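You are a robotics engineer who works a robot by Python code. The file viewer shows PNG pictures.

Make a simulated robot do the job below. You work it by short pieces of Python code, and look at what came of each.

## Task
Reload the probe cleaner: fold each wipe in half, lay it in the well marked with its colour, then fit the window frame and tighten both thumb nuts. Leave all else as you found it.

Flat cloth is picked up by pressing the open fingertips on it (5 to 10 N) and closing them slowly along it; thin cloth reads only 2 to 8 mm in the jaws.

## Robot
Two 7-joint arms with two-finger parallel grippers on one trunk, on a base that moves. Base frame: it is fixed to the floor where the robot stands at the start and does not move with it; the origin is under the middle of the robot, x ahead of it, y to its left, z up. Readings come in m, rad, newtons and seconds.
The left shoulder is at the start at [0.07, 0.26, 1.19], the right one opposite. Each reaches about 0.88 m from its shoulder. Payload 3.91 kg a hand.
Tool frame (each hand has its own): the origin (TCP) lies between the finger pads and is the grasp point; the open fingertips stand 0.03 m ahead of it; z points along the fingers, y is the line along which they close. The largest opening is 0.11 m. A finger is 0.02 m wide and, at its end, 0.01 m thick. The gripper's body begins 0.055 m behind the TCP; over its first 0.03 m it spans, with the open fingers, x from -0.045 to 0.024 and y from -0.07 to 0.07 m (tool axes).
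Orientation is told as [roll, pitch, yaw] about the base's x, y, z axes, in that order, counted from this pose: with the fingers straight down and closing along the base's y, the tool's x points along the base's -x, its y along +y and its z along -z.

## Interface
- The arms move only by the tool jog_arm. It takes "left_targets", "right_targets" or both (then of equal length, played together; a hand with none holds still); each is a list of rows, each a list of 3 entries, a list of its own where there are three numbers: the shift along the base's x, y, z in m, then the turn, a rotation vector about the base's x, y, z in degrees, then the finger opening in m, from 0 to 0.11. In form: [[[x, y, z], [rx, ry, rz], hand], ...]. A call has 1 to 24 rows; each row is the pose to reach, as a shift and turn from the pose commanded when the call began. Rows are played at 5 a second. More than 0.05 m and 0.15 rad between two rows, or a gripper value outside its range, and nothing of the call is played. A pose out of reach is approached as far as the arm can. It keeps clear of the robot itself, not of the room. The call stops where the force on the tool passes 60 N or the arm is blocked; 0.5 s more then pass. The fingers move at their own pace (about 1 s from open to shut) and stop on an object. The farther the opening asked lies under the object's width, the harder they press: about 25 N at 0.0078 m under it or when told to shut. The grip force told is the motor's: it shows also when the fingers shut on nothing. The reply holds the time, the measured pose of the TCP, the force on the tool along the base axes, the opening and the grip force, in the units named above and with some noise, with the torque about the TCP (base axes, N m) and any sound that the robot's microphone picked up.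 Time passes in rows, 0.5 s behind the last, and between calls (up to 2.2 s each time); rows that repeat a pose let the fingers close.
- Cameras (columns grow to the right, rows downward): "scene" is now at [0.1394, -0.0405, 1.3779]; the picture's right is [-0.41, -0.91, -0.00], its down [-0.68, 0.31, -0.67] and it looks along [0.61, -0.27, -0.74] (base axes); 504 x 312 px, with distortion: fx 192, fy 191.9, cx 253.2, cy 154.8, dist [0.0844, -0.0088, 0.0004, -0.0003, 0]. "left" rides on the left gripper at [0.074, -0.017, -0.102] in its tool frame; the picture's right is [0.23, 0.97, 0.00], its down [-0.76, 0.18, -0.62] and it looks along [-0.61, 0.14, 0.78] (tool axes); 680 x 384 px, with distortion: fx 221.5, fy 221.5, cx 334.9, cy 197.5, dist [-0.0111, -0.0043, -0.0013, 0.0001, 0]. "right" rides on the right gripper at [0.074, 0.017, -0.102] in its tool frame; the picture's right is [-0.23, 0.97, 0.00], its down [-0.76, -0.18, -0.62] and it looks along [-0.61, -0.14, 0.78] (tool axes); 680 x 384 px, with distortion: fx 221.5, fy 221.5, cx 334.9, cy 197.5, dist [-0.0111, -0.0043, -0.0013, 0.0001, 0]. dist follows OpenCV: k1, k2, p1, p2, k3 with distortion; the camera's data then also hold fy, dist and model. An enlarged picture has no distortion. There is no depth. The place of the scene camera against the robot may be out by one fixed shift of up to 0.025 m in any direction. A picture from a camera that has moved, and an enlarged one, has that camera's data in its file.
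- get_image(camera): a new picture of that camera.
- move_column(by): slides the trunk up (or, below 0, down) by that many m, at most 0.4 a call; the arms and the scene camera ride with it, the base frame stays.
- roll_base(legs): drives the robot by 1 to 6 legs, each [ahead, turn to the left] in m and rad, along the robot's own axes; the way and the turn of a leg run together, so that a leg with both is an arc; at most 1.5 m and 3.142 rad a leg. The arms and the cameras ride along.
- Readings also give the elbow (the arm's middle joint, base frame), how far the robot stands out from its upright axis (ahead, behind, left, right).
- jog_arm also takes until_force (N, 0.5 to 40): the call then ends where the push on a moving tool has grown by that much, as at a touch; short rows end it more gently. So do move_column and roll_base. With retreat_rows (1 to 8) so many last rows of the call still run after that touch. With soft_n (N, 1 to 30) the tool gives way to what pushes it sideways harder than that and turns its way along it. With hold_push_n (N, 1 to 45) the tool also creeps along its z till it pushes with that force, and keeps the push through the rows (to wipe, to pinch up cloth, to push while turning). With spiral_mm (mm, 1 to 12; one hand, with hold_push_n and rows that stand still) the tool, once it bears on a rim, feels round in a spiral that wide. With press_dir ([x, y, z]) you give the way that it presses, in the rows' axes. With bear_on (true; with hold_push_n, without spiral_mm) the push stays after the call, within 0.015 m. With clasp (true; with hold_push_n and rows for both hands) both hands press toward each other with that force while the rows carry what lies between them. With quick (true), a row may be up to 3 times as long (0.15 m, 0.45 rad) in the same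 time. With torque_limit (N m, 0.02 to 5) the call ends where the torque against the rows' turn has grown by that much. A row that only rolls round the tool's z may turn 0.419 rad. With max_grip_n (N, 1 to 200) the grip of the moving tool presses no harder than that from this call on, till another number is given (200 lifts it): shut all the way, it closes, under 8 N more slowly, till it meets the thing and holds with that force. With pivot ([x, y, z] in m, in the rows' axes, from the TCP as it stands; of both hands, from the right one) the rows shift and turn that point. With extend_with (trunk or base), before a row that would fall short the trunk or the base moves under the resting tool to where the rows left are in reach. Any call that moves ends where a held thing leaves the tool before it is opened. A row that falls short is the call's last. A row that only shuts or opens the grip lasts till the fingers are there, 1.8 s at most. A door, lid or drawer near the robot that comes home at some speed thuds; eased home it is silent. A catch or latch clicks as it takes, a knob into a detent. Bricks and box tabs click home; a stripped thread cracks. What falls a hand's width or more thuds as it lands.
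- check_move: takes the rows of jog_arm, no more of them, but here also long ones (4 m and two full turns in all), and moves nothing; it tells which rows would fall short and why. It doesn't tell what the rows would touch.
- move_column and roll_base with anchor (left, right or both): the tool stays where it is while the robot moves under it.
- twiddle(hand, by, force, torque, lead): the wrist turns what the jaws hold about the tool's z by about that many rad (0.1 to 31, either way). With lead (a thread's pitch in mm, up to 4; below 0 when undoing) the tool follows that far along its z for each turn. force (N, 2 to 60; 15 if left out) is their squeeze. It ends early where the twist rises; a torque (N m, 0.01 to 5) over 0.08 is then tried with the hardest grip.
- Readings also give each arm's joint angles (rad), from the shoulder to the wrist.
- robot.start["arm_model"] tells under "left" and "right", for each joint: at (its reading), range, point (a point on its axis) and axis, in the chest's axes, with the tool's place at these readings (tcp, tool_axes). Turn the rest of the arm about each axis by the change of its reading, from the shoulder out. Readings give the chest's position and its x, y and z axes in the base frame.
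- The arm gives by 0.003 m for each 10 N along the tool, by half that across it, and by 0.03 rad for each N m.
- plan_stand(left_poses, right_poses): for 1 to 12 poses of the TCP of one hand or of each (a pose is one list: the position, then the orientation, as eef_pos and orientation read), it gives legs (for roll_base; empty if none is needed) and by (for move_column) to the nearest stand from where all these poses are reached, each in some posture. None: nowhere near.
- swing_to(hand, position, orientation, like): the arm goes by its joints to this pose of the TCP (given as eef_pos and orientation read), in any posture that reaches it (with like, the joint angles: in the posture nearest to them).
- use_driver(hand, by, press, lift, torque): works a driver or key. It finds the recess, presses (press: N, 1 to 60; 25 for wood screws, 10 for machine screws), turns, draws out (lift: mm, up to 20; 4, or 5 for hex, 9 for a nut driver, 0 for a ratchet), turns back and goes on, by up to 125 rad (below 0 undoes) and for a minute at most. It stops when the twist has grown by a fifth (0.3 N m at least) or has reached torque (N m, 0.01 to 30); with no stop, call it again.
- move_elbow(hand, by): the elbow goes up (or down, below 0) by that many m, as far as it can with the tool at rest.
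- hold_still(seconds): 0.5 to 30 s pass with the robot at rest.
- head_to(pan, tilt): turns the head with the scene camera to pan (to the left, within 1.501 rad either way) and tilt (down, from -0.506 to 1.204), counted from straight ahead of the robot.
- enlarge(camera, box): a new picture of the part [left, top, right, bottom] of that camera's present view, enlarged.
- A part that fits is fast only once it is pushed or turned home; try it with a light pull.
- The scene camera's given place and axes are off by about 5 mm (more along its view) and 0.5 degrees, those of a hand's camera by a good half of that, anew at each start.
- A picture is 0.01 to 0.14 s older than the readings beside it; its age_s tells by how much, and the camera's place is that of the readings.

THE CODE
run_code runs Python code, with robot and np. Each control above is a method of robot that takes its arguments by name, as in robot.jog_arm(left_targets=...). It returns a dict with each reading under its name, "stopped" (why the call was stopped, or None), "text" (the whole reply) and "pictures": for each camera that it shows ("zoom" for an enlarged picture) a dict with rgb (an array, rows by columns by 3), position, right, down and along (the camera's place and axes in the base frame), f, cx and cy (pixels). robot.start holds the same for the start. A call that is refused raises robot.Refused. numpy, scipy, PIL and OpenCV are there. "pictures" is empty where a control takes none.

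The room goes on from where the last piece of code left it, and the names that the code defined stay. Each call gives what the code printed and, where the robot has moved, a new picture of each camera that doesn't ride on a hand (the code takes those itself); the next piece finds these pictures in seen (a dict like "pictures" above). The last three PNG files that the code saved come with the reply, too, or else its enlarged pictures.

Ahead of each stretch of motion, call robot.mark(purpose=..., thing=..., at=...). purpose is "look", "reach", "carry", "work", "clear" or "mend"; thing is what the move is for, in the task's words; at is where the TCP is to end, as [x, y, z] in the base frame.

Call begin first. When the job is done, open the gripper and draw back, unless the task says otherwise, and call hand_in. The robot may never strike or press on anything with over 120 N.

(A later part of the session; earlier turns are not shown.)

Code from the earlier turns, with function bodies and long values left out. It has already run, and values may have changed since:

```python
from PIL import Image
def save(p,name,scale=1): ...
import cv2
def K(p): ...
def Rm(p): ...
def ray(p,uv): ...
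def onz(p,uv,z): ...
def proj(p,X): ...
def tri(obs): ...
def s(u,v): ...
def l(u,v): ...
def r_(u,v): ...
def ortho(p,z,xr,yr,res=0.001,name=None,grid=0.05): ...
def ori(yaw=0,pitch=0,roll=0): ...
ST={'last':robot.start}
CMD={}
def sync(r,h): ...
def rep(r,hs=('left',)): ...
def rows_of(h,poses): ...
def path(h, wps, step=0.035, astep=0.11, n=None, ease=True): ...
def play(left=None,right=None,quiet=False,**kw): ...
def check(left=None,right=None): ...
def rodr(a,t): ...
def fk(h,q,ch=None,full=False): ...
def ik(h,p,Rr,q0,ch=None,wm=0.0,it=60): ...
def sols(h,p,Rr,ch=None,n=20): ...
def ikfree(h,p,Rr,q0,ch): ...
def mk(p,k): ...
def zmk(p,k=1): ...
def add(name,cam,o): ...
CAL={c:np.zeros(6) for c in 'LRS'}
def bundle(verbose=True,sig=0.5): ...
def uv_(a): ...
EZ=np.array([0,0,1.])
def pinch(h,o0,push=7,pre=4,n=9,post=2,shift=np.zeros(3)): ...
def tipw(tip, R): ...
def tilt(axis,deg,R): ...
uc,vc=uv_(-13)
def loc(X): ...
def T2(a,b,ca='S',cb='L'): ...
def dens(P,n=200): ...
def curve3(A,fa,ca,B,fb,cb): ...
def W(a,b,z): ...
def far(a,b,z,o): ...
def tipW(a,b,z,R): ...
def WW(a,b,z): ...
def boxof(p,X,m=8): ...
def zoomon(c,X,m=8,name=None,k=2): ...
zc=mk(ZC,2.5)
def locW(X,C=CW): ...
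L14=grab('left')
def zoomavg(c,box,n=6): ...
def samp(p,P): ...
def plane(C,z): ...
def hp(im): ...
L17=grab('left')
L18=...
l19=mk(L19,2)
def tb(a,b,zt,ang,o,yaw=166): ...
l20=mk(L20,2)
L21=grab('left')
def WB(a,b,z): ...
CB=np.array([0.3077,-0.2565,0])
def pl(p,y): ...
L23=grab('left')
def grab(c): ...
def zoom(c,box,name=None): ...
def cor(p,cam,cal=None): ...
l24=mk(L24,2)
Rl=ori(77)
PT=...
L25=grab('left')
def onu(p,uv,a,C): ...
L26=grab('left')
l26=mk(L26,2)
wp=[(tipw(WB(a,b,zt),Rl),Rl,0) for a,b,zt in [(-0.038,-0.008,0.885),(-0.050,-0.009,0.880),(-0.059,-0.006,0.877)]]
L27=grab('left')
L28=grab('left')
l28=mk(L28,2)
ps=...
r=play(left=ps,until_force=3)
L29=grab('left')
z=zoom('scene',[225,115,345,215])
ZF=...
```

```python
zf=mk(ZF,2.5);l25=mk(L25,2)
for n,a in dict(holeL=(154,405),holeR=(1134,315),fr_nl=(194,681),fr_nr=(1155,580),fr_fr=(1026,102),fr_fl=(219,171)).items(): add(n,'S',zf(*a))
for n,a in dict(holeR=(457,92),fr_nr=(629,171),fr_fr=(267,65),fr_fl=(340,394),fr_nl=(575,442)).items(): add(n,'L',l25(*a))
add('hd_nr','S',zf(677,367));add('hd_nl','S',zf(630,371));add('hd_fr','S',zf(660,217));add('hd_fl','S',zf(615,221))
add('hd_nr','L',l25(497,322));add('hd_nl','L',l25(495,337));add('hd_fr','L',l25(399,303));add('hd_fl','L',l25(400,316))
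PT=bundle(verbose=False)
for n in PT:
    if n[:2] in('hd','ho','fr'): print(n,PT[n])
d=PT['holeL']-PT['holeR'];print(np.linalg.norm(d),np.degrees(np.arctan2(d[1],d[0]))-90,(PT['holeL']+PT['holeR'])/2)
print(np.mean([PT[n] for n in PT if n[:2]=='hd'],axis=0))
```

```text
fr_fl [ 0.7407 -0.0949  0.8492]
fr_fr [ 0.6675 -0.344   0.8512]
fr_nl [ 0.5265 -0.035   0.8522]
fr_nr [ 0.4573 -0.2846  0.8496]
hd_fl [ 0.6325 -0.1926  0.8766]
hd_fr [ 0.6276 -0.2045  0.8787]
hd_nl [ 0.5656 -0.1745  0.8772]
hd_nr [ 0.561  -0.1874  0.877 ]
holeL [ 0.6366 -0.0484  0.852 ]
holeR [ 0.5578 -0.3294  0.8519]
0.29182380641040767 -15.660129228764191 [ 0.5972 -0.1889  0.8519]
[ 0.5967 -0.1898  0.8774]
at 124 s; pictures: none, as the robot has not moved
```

```python
FC=np.array([0.597,-0.189,0])
c=CMD['left']
ps=path('left',[(c['p']+[0.004,0,0.035],ori(78),0.005),([0.40,-0.215,0.97],ori(115),0.025),(FC+[-0.02,0,0.95],ori(160),0.04),(FC+EZ*0.93,ori(164.3),0.04)],n=22)
r=check(left=ps+[(FC+EZ*0.885,ori(164.3),0.04)])
if 'every row' in r['text']:
    robot.mark(purpose='reach',thing='window frame',at=list(FC+EZ*0.888))
    r=play(left=ps)
    L30=grab('left');save(L30,'left.png',2)
    ZC2=zoomon('scene',[PT['cl_fl'],PT['cl_fr'],PT['cl_nl'],[0.176,-0.326,0.872]],m=4,name='z1.png',k=2.5)
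    ortho(cor(L30,'L'),0.853,(0.45,0.72),(-0.37,0.0),0.0003,'o1.png',grid=0.02);
```

```text
every row is in reach
t 129.3 stopped: None
left p [0.5961, -0.187, 0.9307] rpy [ -0.2   0.3 164.4] F [-0.4, -0.6, -0.7] M [0.0, -0.01, 0.02] open 0.0402 grip 0.1 q [1.754, 0.209, -2.187, 0.86, -1.232, 0.501, -0.489]
left joints allow a turn about the tool's z of: [2.793, -3.665]
at 129 s; pictures: scene, left.png, z1.png, o1.png
```

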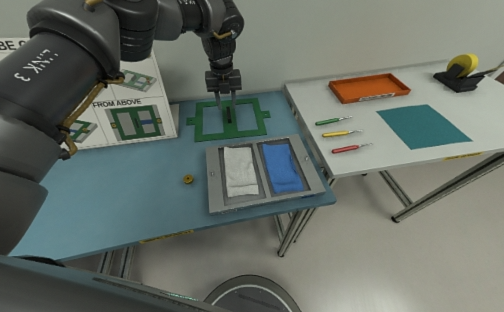

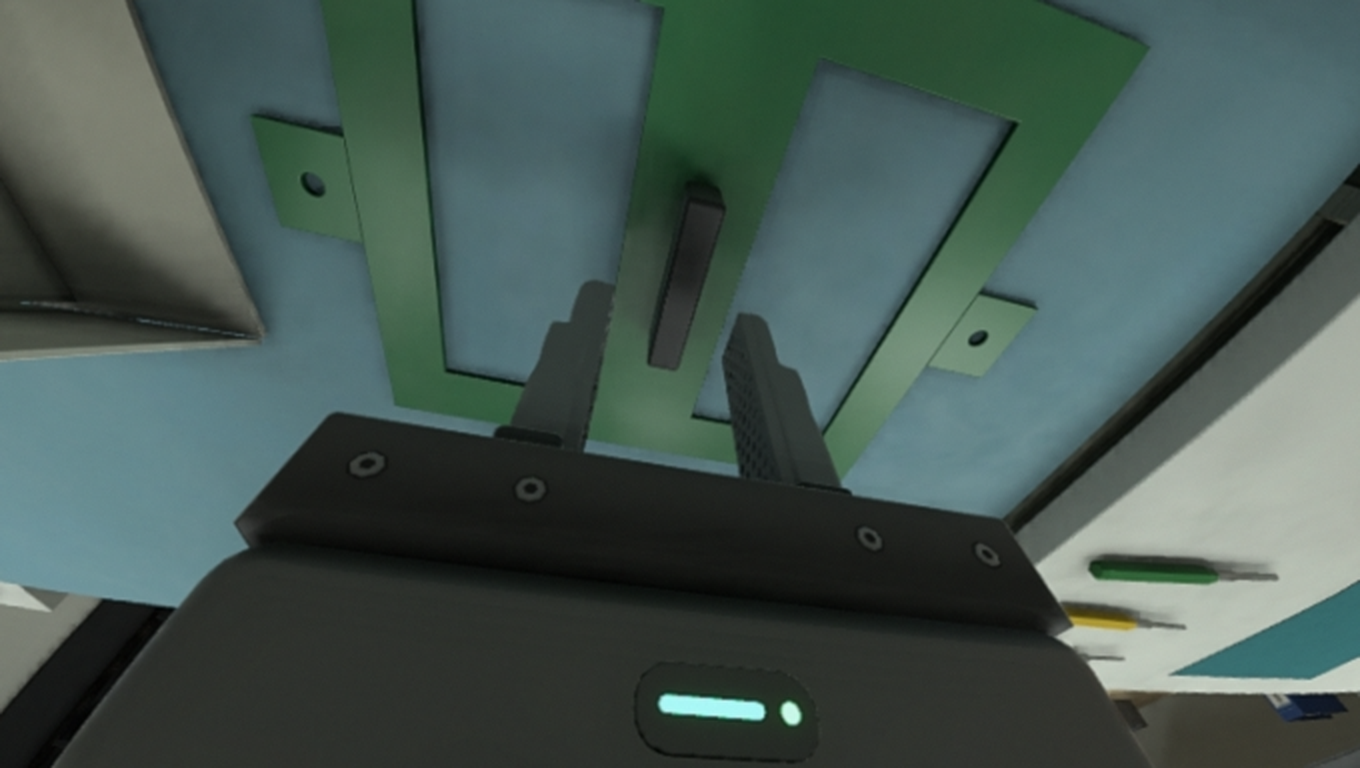

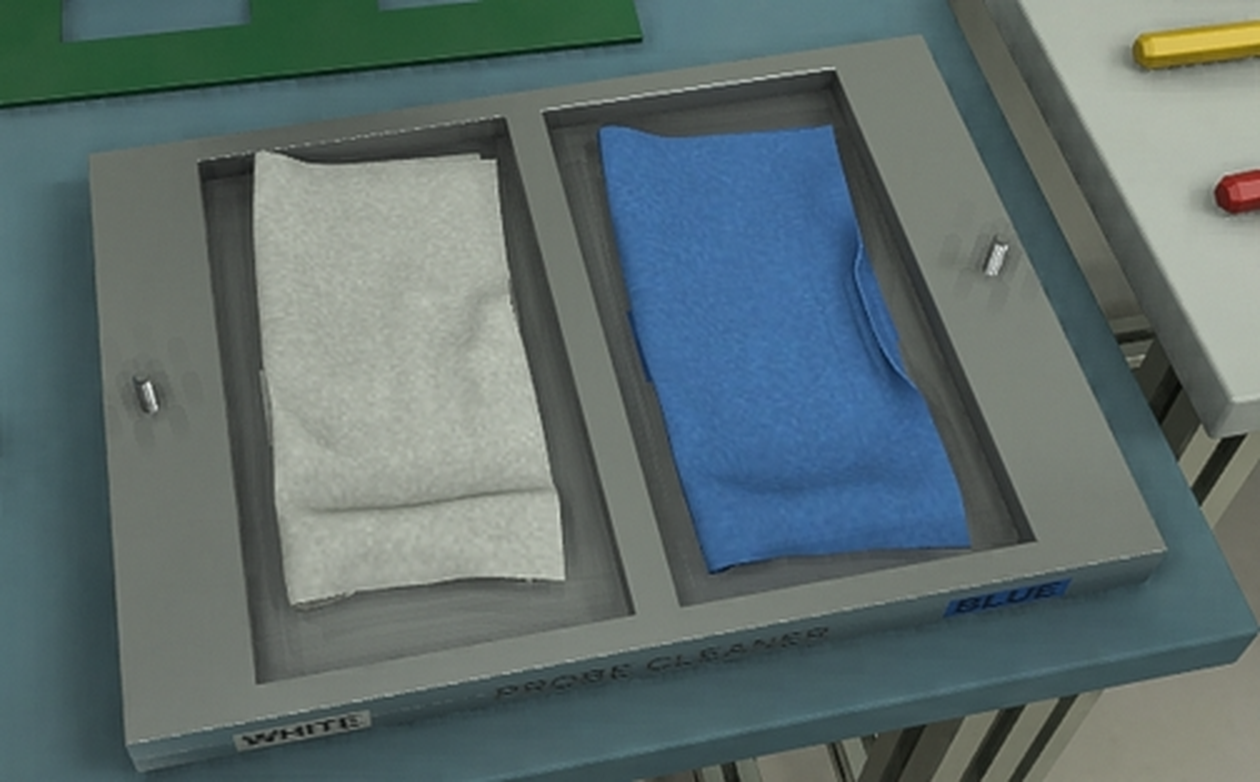

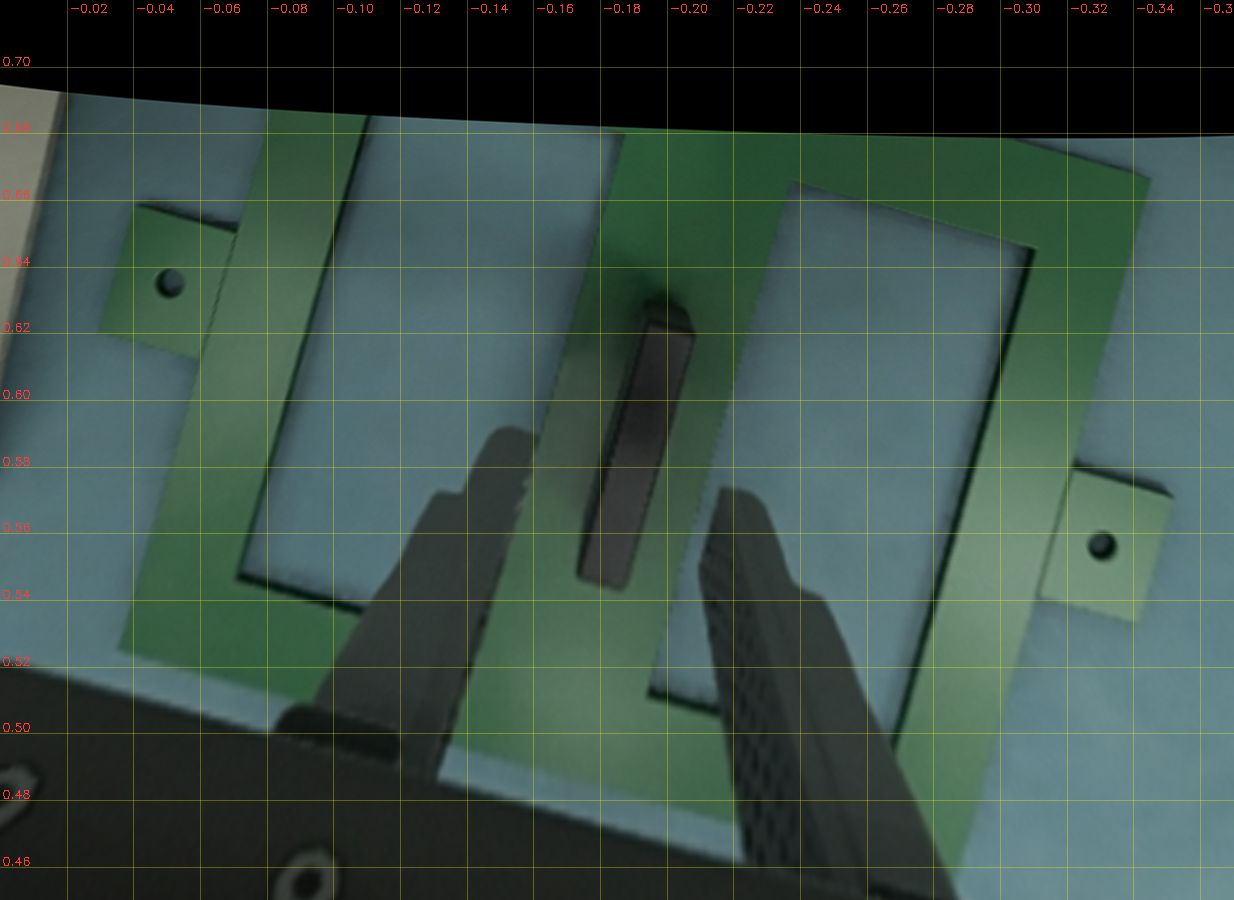

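```python
l30=mk(L30,2)
for n,a in dict(holeL=(313,184),holeR=(978,338),fr_fr=(1150,47),fr_nl=(394,404)).items(): add(n,'L',l30(*a))
zc2=mk(ZC2,2.5)
for n,a in dict(cl_fl=(89,156),cl_fr=(921,35),cl_nl=(128,745),cl_nr=(1168,549),wB_fr=(836,68),wB_fl=(541,112),wW_fr=(507,117),wW_nl=(256,686),wW_nr=(636,615),wB_nl=(679,607),wB_nr=(1037,542),wW_fl=(198,163)).items(): add(n,'S',zc2(*a))
add('cl_nr','S',zc(1146,642));add('wB_nr','S',zc(1016,617));add('wW_fl','S',zc(215,129))
add('cl_nr','L',l25(1113,112));add('wB_nr','L',l25(1049,176));add('cl_nr','L',l26(1073,39));add('wB_nr','L',l26(952,177));add('wW_fl','L',l24(571,364));add('wW_fl','L',mk(L14,2)(314,301))
PT=bundle(verbose=False);print(CAL['L'],PT['holeL'],PT['holeR'])
FC=np.array([0.596,-0.1903,0])
robot.mark(purpose='reach',thing='window frame',at=list(FC+EZ*0.889))
Rf=ori(164.3)
ps=path('left',[(FC+EZ*0.905,Rf,0.034),(FC+EZ*0.889,Rf,0.028)],step=0.01)
ps+=[(FC+EZ*0.889,Rf,0.016),(FC+EZ*0.889,Rf,0.0),(FC+EZ*0.889,Rf,0.0)]
r=play(left=ps)
L31=grab('left');save(L31,'left.png',2)
```

```text
[ 0.      0.     -0.0005  0.0104 -0.0003  0.0045] [ 0.6355 -0.0502  0.8538] [ 0.5575 -0.3298  0.8539]
t 132.4 stopped: None
left p [0.5966, -0.1889, 0.8877] rpy [ -0.1   0.3 164.2] F [-0.3, -0.2, 0.0] M [0.12, -0.16, -0.08] open 0.0139 grip 24.9 q [1.677, 0.201, -2.189, 0.829, -1.176, 0.466, -0.485]
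left joints allow a turn about the tool's z of: [2.793, -3.665]
at 132 s; pictures: scene, left.png
```

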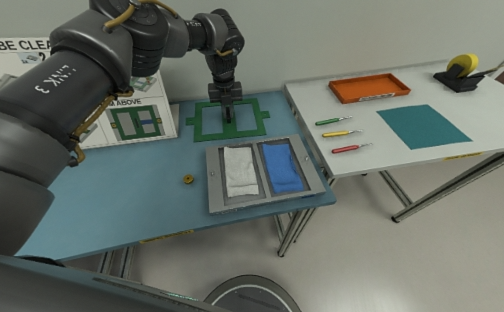

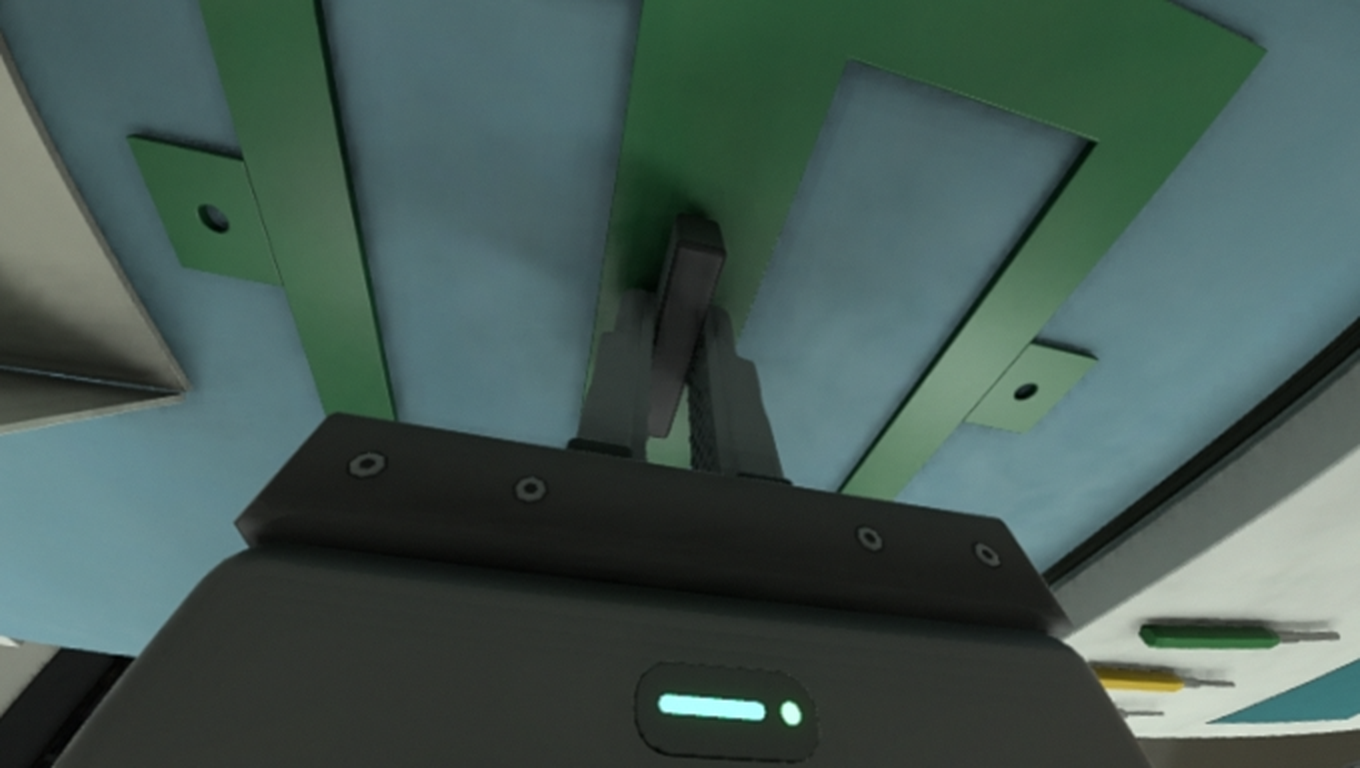

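```python
add('sL','S',zc2(142,381));add('sL','S',zc(157,353));add('sL','L',mk(L18,2)(1240,566));add('sL','L',l19(1153,617));add('sL','L',l20(1112,425))
add('sR','S',zc2(1001,242));add('sR','S',zc(998,299));add('sR','L',l25(939,88))
PT=bundle(verbose=False)
for n in PT:
    if n[:2] in('sL','sR','cl'): print(n,PT[n])
cc=np.mean([PT[n] for n in PT if n[:2]=='cl'],axis=0);d=PT['cl_fl']+PT['cl_nl']-PT['cl_fr']-PT['cl_nr'];ang=np.degrees(np.arctan2(d[1],d[0]))-90
d2=PT['sL']-PT['sR'];print(cc,ang,(PT['sL']+PT['sR'])/2,np.linalg.norm(d2),np.degrees(np.arctan2(d2[1],d2[0]))-90)
CC=np.array([cc[0],cc[1],0]);Rc=ori(180+ang)
stz=max(PT['sL'][2],PT['sR'][2]);zh=0.888+(stz+0.011-0.850);print(zh)
ps=path('left',[(FC+EZ*0.91-uc*0.002,Rf,0),(FC-uc*0.04+EZ*(zh+0.008),ori(164.8),0),(CC+uc*0.10+EZ*(zh+0.008),ori(166.5),0),(CC+uc*0.042+EZ*zh,Rc,0)],step=0.018)
r=check(left=ps);print(len(ps))
if 'every row' in r['text'] and 0.885<stz<0.9:
    robot.mark(purpose='carry',thing='window frame',at=list(ps[-1][0]))
    r=play(left=ps)
    L32=grab('left');save(L32,'left.png',2)
    Z32=zoom('scene',[190,110,335,220]);save(Z32,'z1.png',2.5)
```

```text
cl_fl [ 0.4669 -0.0628  0.8743]
cl_fr [ 0.397  -0.3747  0.8722]
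cl_nl [ 0.2485 -0.013   0.8725]
cl_nr [ 0.1765 -0.3247  0.873 ]
sL [ 0.3539 -0.0534  0.8917]
sR [ 0.2902 -0.3351  0.8888]
[ 0.3222 -0.1938  0.873 ] -12.813820676681146 [ 0.3221 -0.1942  0.8902] 0.28879124272558937 -12.742128641857278
0.9407101328101913
every row is in reach
20
t 136.8 stopped: None
left p [0.3631, -0.2025, 0.9416] rpy [ -0.4   0.2 167.2] F [-0.6, 1.1, -3.3] M [0.05, -0.01, -0.02] open 0.0139 grip 25.1 q [1.85, 0.213, -1.95, 1.777, -1.213, 0.204, 0.422]
left joints allow a turn about the tool's z of: [3.665, -2.618]
at 137 s; pictures: scene, left.png, z1.png
```

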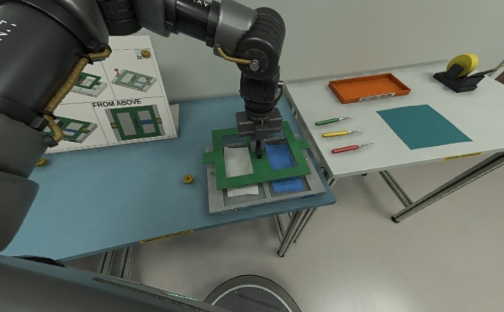

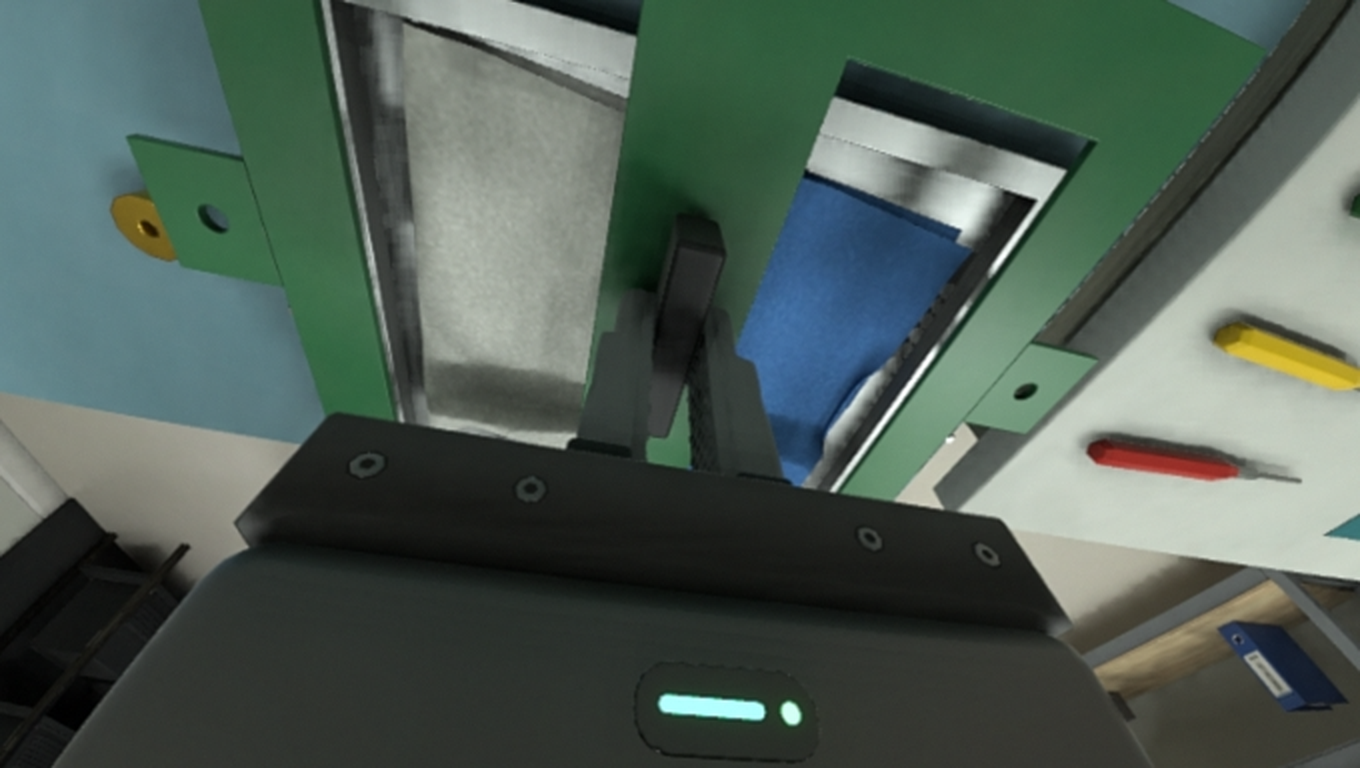

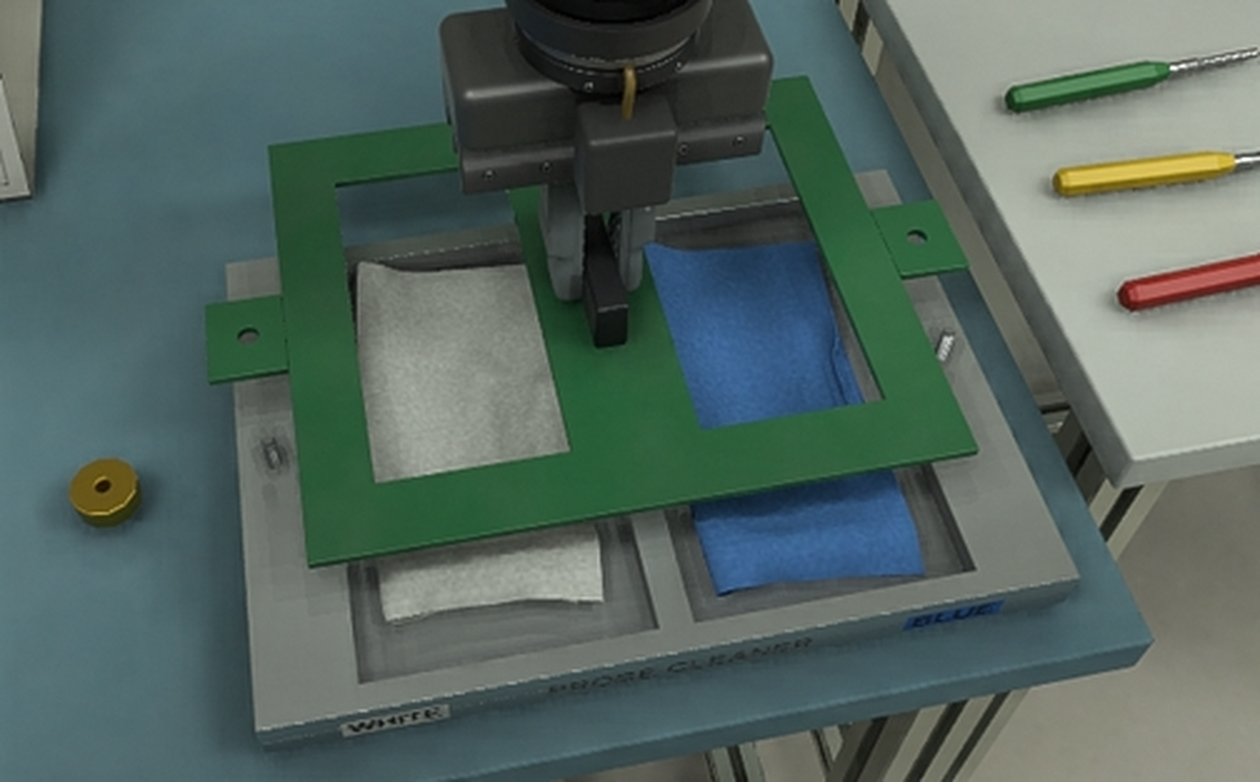

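```python
def sheet(ps,name,k=1.0):
    ims=[np.clip(np.asarray(p['rgb']),0,255).astype(np.uint8) for p in ps]
    ims=[cv2.resize(i,None,fx=k,fy=k,interpolation=cv2.INTER_CUBIC) for i in ims]
    h=max(i.shape[0] for i in ims);ims=[np.pad(i,((0,h-i.shape[0]),(0,0),(0,0))) for i in ims]
    Image.fromarray(np.hstack(ims)).save(name)
def crop(p,X,half,k):
    uv=proj(p,X)[0];x0=uv[0]-half;y0=uv[1]-half
    M=np.array([[k,0,-k*x0],[0,k,-k*y0]]);im=cv2.warpAffine(np.clip(np.asarray(p['rgb']),0,255).astype(np.uint8),M,(int(2*half*k),int(2*half*k)),flags=cv2.INTER_CUBIC)
    q=dict(p);q['rgb']=im;q['f']=p['f']*k;q['fy']=p.get('fy',p['f'])*k;q['cx']=(p['cx']-x0)*k;q['cy']=(p['cy']-y0)*k
    return q
def closeup(c,X,w=0.03,n=4,size=600):
    # averaged six-fold enlargement round X, raw camera data kept
    cam=c[0].upper();p=cor(grab(c),cam);uv=proj(p,X)[0];H,Wd=p['rgb'].shape[:2]
    dist=(np.array(X)-p['position'])@p['along'];hp_=w/dist*p['f']
    hh=max(H/12,hp_*1.1);hw=hh*Wd/H
    cx=min(max(uv[0],hw),Wd-hw);cy=min(max(uv[1],hh),H-hh)
    z=zoomavg(c,[cx-hw,cy-hh,cx+hw,cy+hh],n)
    half=w/dist*z['f'];k=size/2/half
    uvz=proj(cor(z,cam),X)[0];x0=uvz[0]-half;y0=uvz[1]-half
    im=cv2.warpAffine(np.asarray(z['rgb'],np.float32),np.array([[k,0,-k*x0],[0,k,-k*y0]]),(size,size),flags=cv2.INTER_CUBIC)
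    q=dict(z);q.update(rgb=im,f=z['f']*k,fy=z['f']*k,cx=(z['cx']-x0)*k,cy=(z['cy']-y0)*k);return q
sL=PT['sL'];sR=PT['sR']
A1=closeup('scene',sL+uc*0.02+EZ*0.004,0.04);A2=closeup('scene',sR+uc*0.02+EZ*0.004,0.04)
B1=closeup('left',sL+uc*0.025+EZ*0.008,0.04);B2=closeup('left',sR+uc*0.025+EZ*0.008,0.04)
sheet([A1,A2],'z1.png');sheet([B1,B2],'z2.png')
for q,c_,s_ in [(A1,'S',sL),(A2,'S',sR),(B1,'L',sL),(B2,'L',sR)]: print(proj(cor(q,c_),s_),q['position'])
```

```text
[[314.6407 440.1451]] [ 0.0315 -0.0375  1.3725]
[[347.8179 434.9317]] [ 0.0315 -0.0375  1.3725]
[[394.6167 435.1334]] [ 0.4372 -0.201   1.0443]
[[154.952  389.6969]] [ 0.4372 -0.201   1.0443]
at 137 s; pictures: z1.png, z2.png
```

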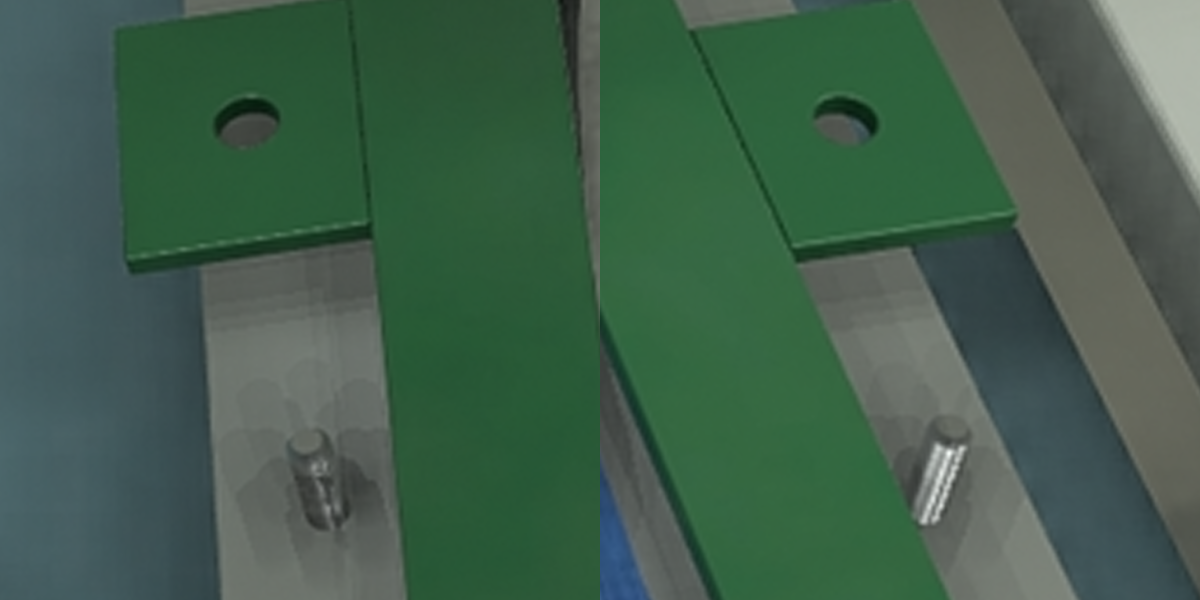

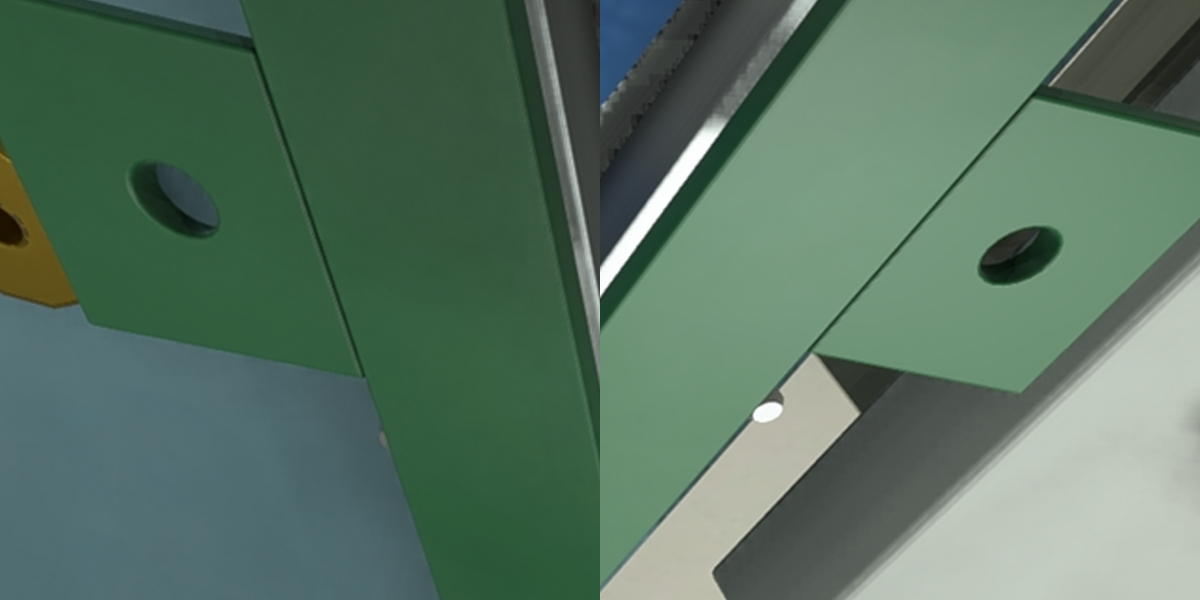

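```python
hL,e1=T2((A1,(247,122)),(B1,(174,199)));hR,e2=T2((A2,(246,120)),(B2,(420,255)))
tL,e3=T2((A1,(309,441)),(B1,(395.5,445)));tR,e4=T2((A2,(350,429)),(B2,(167,411)))
print('holes',hL,hR,e1,e2,np.linalg.norm(hL-hR));print('studs',tL,tR,e3,e4,np.linalg.norm(tL-tR))
def angv(d): return np.degrees(np.arctan2(d[1],d[0]))-90
print('ang',angv(hL-hR),angv(tL-tR))
dL=tL-hL;dR=tR-hR
print('dL',dL@uc,dL@vc,dL[2],'dR',dR@uc,dR@vc,dR[2])
r=robot.hold_still(seconds=0.5) if False else None
print(CMD['left']['p'],ST['last']['left_eef_pos'])
# scene only, with the known heights
for nm,q,h_,s_ in [('L',A1,(247,122),(309,441)),('R',A2,(246,120),(350,429))]:
    a=onz(cor(q,'S'),h_,(hL[2]+hR[2])/2)[0];b=onz(cor(q,'S'),s_,(tL[2]+tR[2])/2)[0];print(nm,(b-a)@uc,(b-a)@vc)
```

```text
holes [ 0.3943 -0.0595  0.9087] [ 0.3305 -0.3415  0.907 ] 0.00044887798519833674 0.0003701699362145451 0.2891738103869426
studs [ 0.353  -0.0531  0.8927] [ 0.2894 -0.3347  0.8922] 0.000518046237854439 0.0007618262088768906 0.28866250465682725
ang -12.733561827884984 -12.714489157392237
dL -0.04167793490913749 -0.0030648258124342485 -0.015984024500414806 dR -0.04158420347480817 -0.002557406606401053 -0.014888304835745436
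[ 0.3632 -0.2032  0.9407] [0.3631, -0.2025, 0.9416]
L -0.04218550476264738 -0.0030513765671068833
R -0.04132958397909186 -0.0024236427911497323
at 137 s; pictures: none, as the robot has not moved
```

```python
c=CMD['left'];p0=np.array(ST['last']['left_eef_pos'])
tgt=c['p']-uc*0.0416-vc*0.0028-EZ*0.008
robot.mark(purpose='carry',thing='window frame',at=list(tgt))
ps=path('left',[(c['p']-uc*0.03-vc*0.002-EZ*0.003,None,0),(tgt,None,0)],n=8)
r=play(left=ps)
print('moved',(np.array(r['left_eef_pos'])-p0)@np.array([uc,vc,EZ]).T)
A1=closeup('scene',tL,0.025);A2=closeup('scene',tR,0.025)
B1=closeup('left',tL,0.025);B2=closeup('left',tR,0.025)
sheet([A1,A2],'z1.png');sheet([B1,B2],'z2.png')
for q,c_,s_ in [(A1,'S',tL),(A2,'S',tR),(B1,'L',tL),(B2,'L',tR)]: print(proj(cor(q,c_),[s_,s_+EZ*0.0075]),q['position'])
```

```text
t 139.0 stopped: None
left p [0.321, -0.1948, 0.9335] rpy [ -0.4   0.2 167.2] F [1.3, 0.2, -3.0] M [-0.01, 0.0, 0.03] open 0.0139 grip 24.4 q [1.838, 0.176, -1.93, 1.89, -1.201, 0.155, 0.571]
left joints allow a turn about the tool's z of: [3.665, -2.443]
moved [-0.0428 -0.002  -0.0081]
[[300.     300.    ]
 [285.1984 250.029 ]] [ 0.0315 -0.0376  1.3728]
[[300.     300.    ]
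 [320.5627 244.3266]] [ 0.0315 -0.0376  1.3728]
[[300.     300.    ]
 [225.3362 328.172 ]] [ 0.3957 -0.1943  1.0358]
[[300.     300.    ]
 [356.1115 356.1515]] [ 0.3957 -0.1943  1.0358]
at 139 s; pictures: scene, z1.png, z2.png
```

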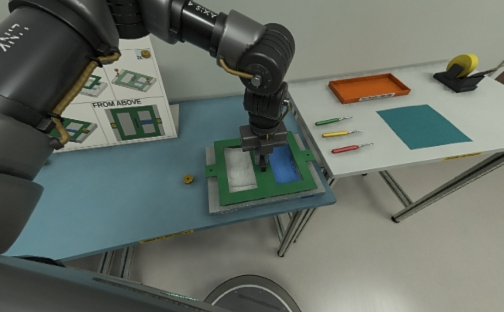

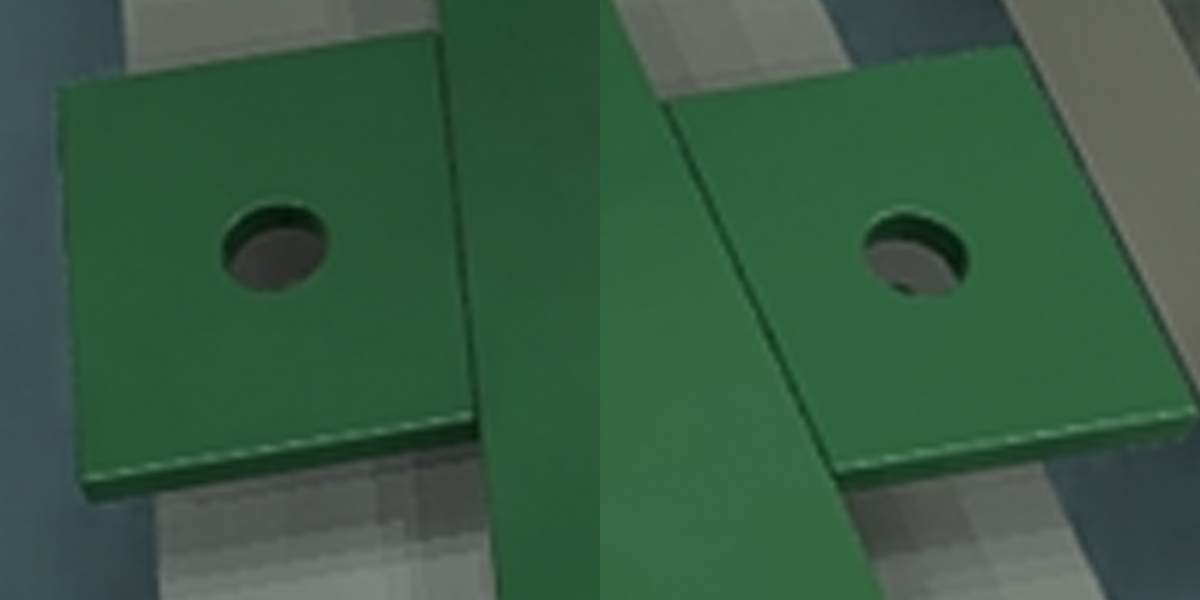

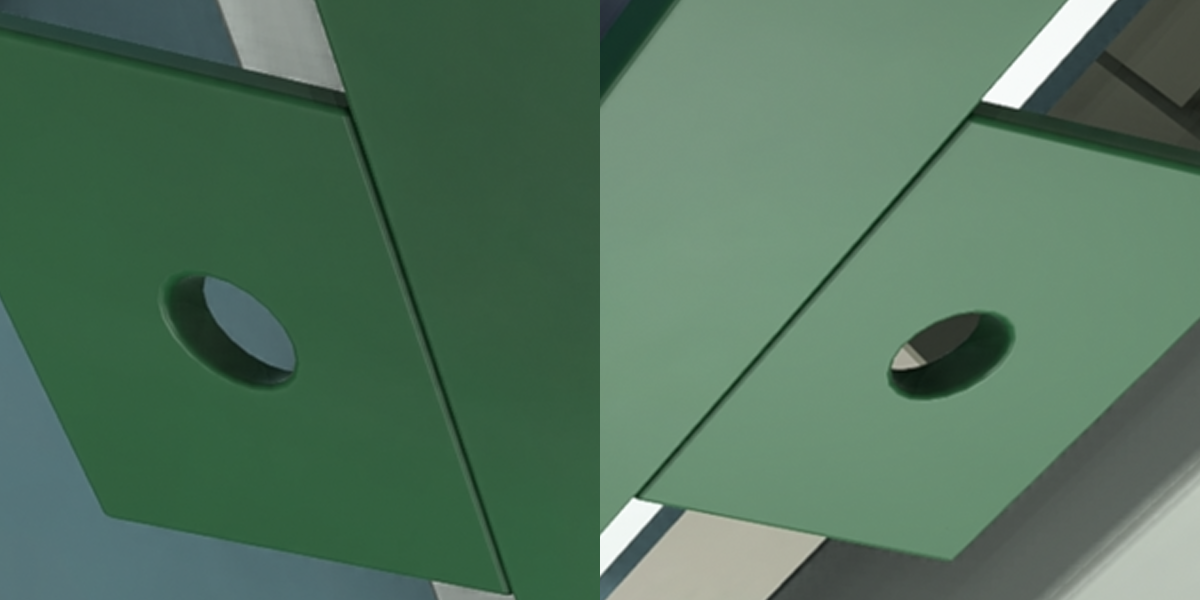

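```python
c=CMD['left']
robot.mark(purpose='carry',thing='window frame',at=list(c['p']-EZ*0.023))
b=c['p']-vc*0.0005
ps=[(b-EZ*d,c['R'],0) for d in [0.001,0.003,0.005,0.008,0.011,0.014,0.017,0.020,0.022,0.024,0.026,0.028,0.030]]
r=play(left=ps,until_force=7)
A1=closeup('scene',tL-EZ*0.01,0.025);A2=closeup('scene',tR-EZ*0.01,0.025)
B1=closeup('left',tL-EZ*0.01,0.025);B2=closeup('left',tR-EZ*0.01,0.025)
sheet([A1,A2],'z1.png');sheet([B1,B2],'z2.png')
z=zoom('scene',[190,110,335,220]);save(z,'z3.png',2.5)
```

```text
t 141.8 stopped: stopped in row 12 (left hand): the force on the tool changed by as much as was asked; the commanded pose now lies on the row's line, as far along as the tool got
left p [0.3206, -0.1956, 0.9121] rpy [ -0.1   0.2 167.2] F [0.1, 0.2, -0.4] M [0.06, 0.1, -0.03] open 0.0139 grip 24.8 q [1.794, 0.173, -1.95, 1.876, -1.187, 0.108, 0.559]
left joints allow a turn about the tool's z of: [3.665, -2.443] | stopped in row 12 (left hand): the force on the tool changed by as much as was asked; the commanded pose now lies on the row's line, as far along as the tool got
at 142 s; pictures: scene, z1.png, z2.png, z3.png
```

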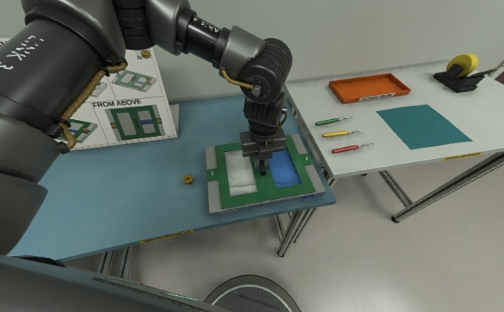

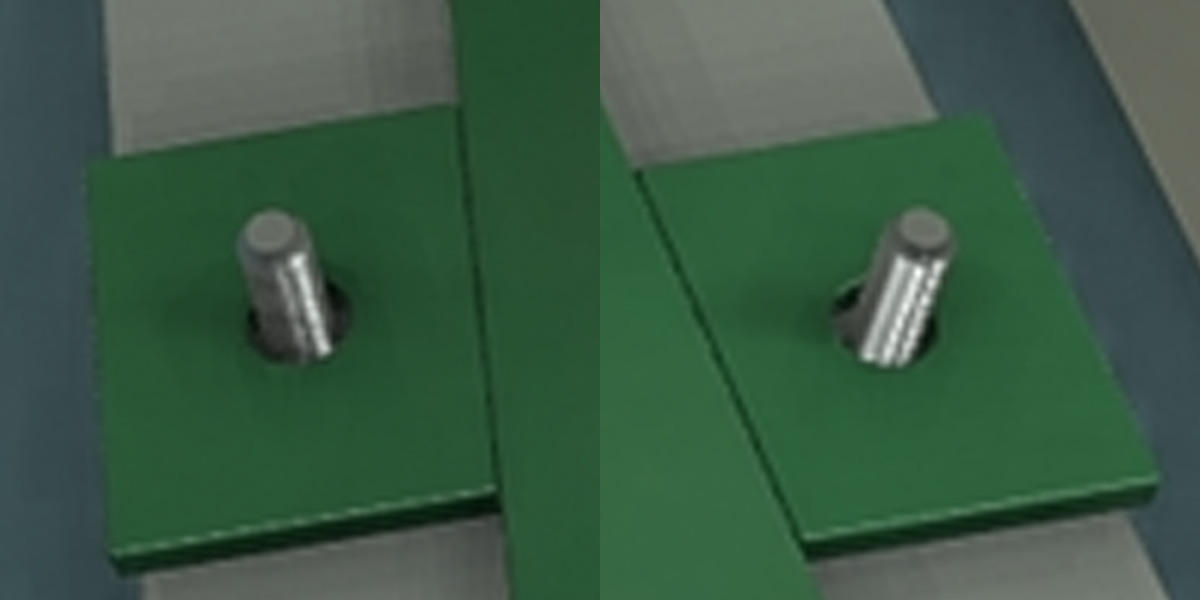

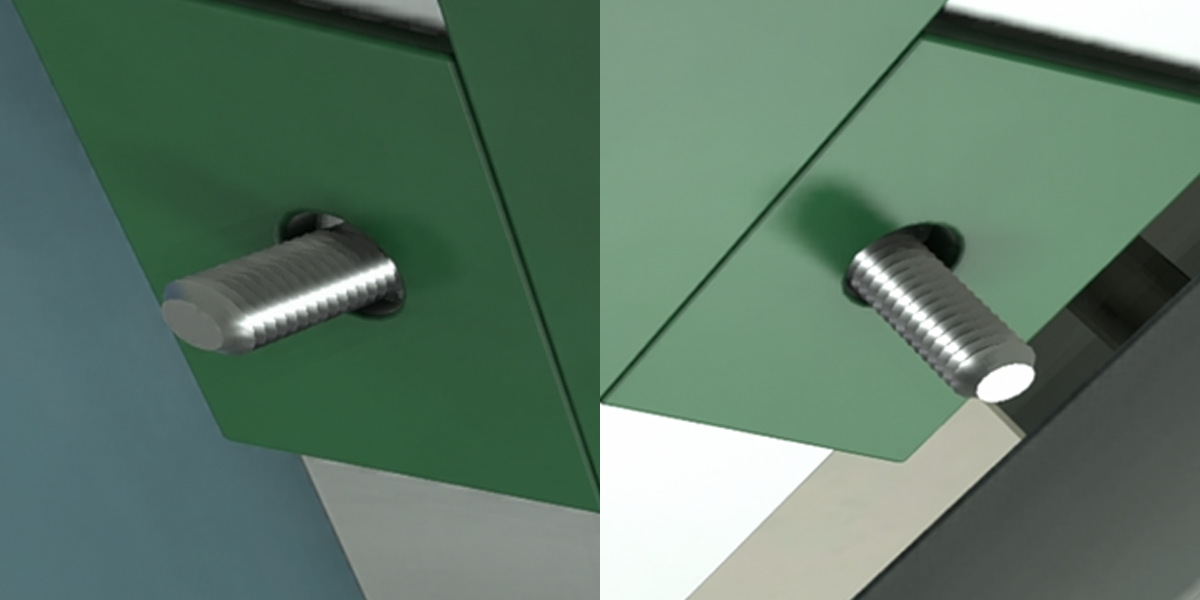

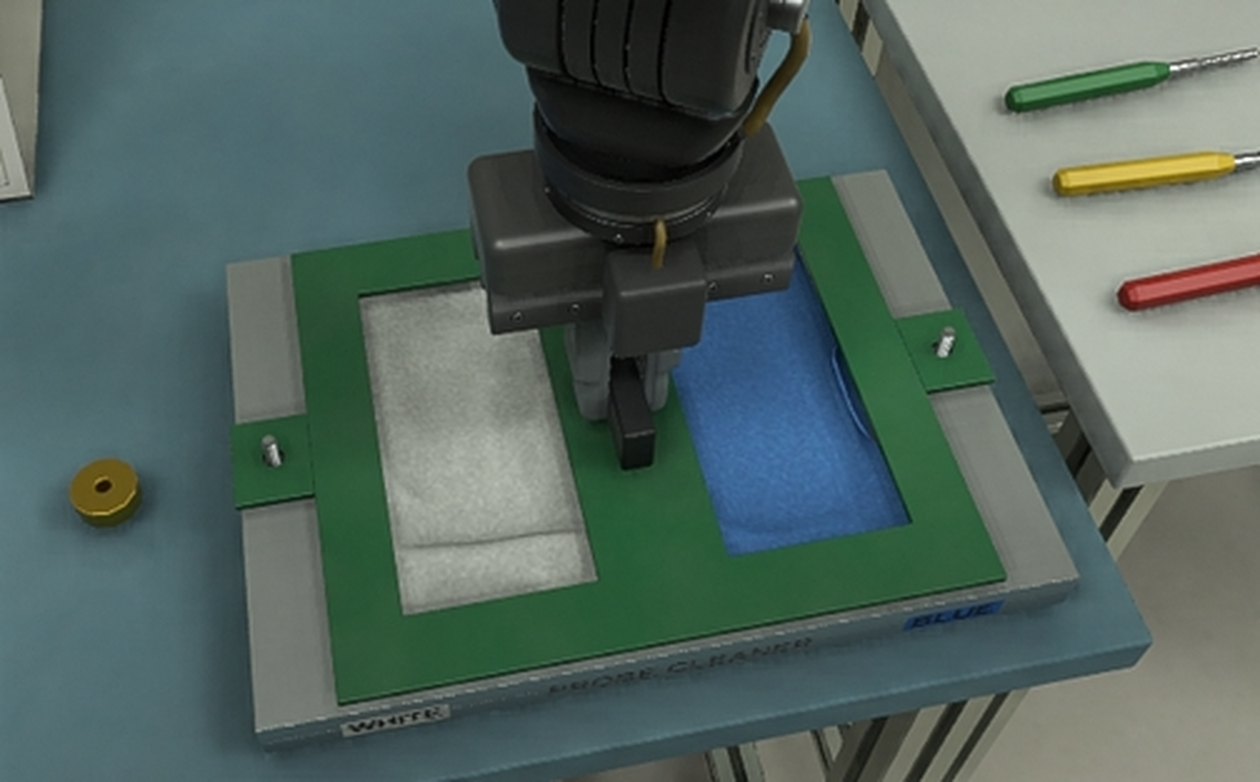

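```python
tL,e3=T2((A1,(272,232)),(B1,(192,324)));tR,e4=T2((A2,(326,230)),(B2,(405,382)));print(tL,tR,e3,e4)
add('sL','S',(A1,(272,232)));add('sL','L',(B1,(192,324)));add('sR','S',(A2,(326,230)));add('sR','L',(B2,(405,382)))
add('nut1','L',mk(L32,2)(148,229));add('nut1','L',l20(911,332));add('nut1','L',mk(L21,2)(820,460));add('nut1','L',mk(L23,2)(776,73));add('nut1','L',mk(L17,2)(1176,419));add('nut1','L',l19(869,386));add('nut1','S',mk(z,2.5)(102,486))
PT=bundle(verbose=False);print(PT['nut1'],PT['sL'],PT['sR'],CAL['L'])
N1=np.array([*PT['nut1'][:2],0]);c=CMD['left']
ps=[(c['p'],c['R'],0.024),(c['p']+EZ*0.003,c['R'],0.034)]
keep=dict(c);CMD['left'].update(p=ps[-1][0],o=0.034)
rest=path('left',[(keep['p']+EZ*0.035+vc*0.004,None,0.04),(CC+vc*0.10+EZ*0.957,None,0.048),(N1-vc*0.015+EZ*0.94,None,0.052),(N1+EZ*0.908,ori(167),0.052)],step=0.022)
CMD['left']=keep;ps+=rest
r=check(left=ps+[(N1+EZ*0.884,ori(167),0.05)])
if 'every row' in r['text']:
    robot.mark(purpose='reach',thing='thumb nut',at=list(N1+EZ*0.885))
    r=play(left=ps)
    L33=grab('left');save(L33,'left.png',2)
    A1=closeup('scene',PT['nut1'],0.03);B1=closeup('left',PT['nut1'],0.03);sheet([A1,B1],'z1.png')
    ZC3=zoomon('scene',[PT['cl_fl'],PT['cl_fr'],PT['cl_nl'],PT['cl_nr']],m=4,name='z2.png',k=2.5)
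```

```text
[ 0.3541 -0.0526  0.8917] [ 0.2896 -0.3354  0.8923] 0.000126744507448777 0.0009252790489076834
[0.378  0.0146 0.8661] [ 0.3544 -0.0532  0.8918] [ 0.2907 -0.3355  0.8927] [-0.0001 -0.0002 -0.0005  0.0101 -0.0003  0.0043]
every row is in reach
t 147.1 stopped: None
left p [0.3774, 0.0134, 0.9092] rpy [ -0.2   0.  167.2] F [0.3, 0.1, 0.4] M [0.03, 0.01, -0.01] open 0.0521 grip 0.1 q [1.833, 0.747, -2.033, 2.375, -1.239, -0.065, 0.45]
left joints allow a turn about the tool's z of: [3.316, -2.443]
at 147 s; pictures: scene, left.png, z1.png, z2.png
```

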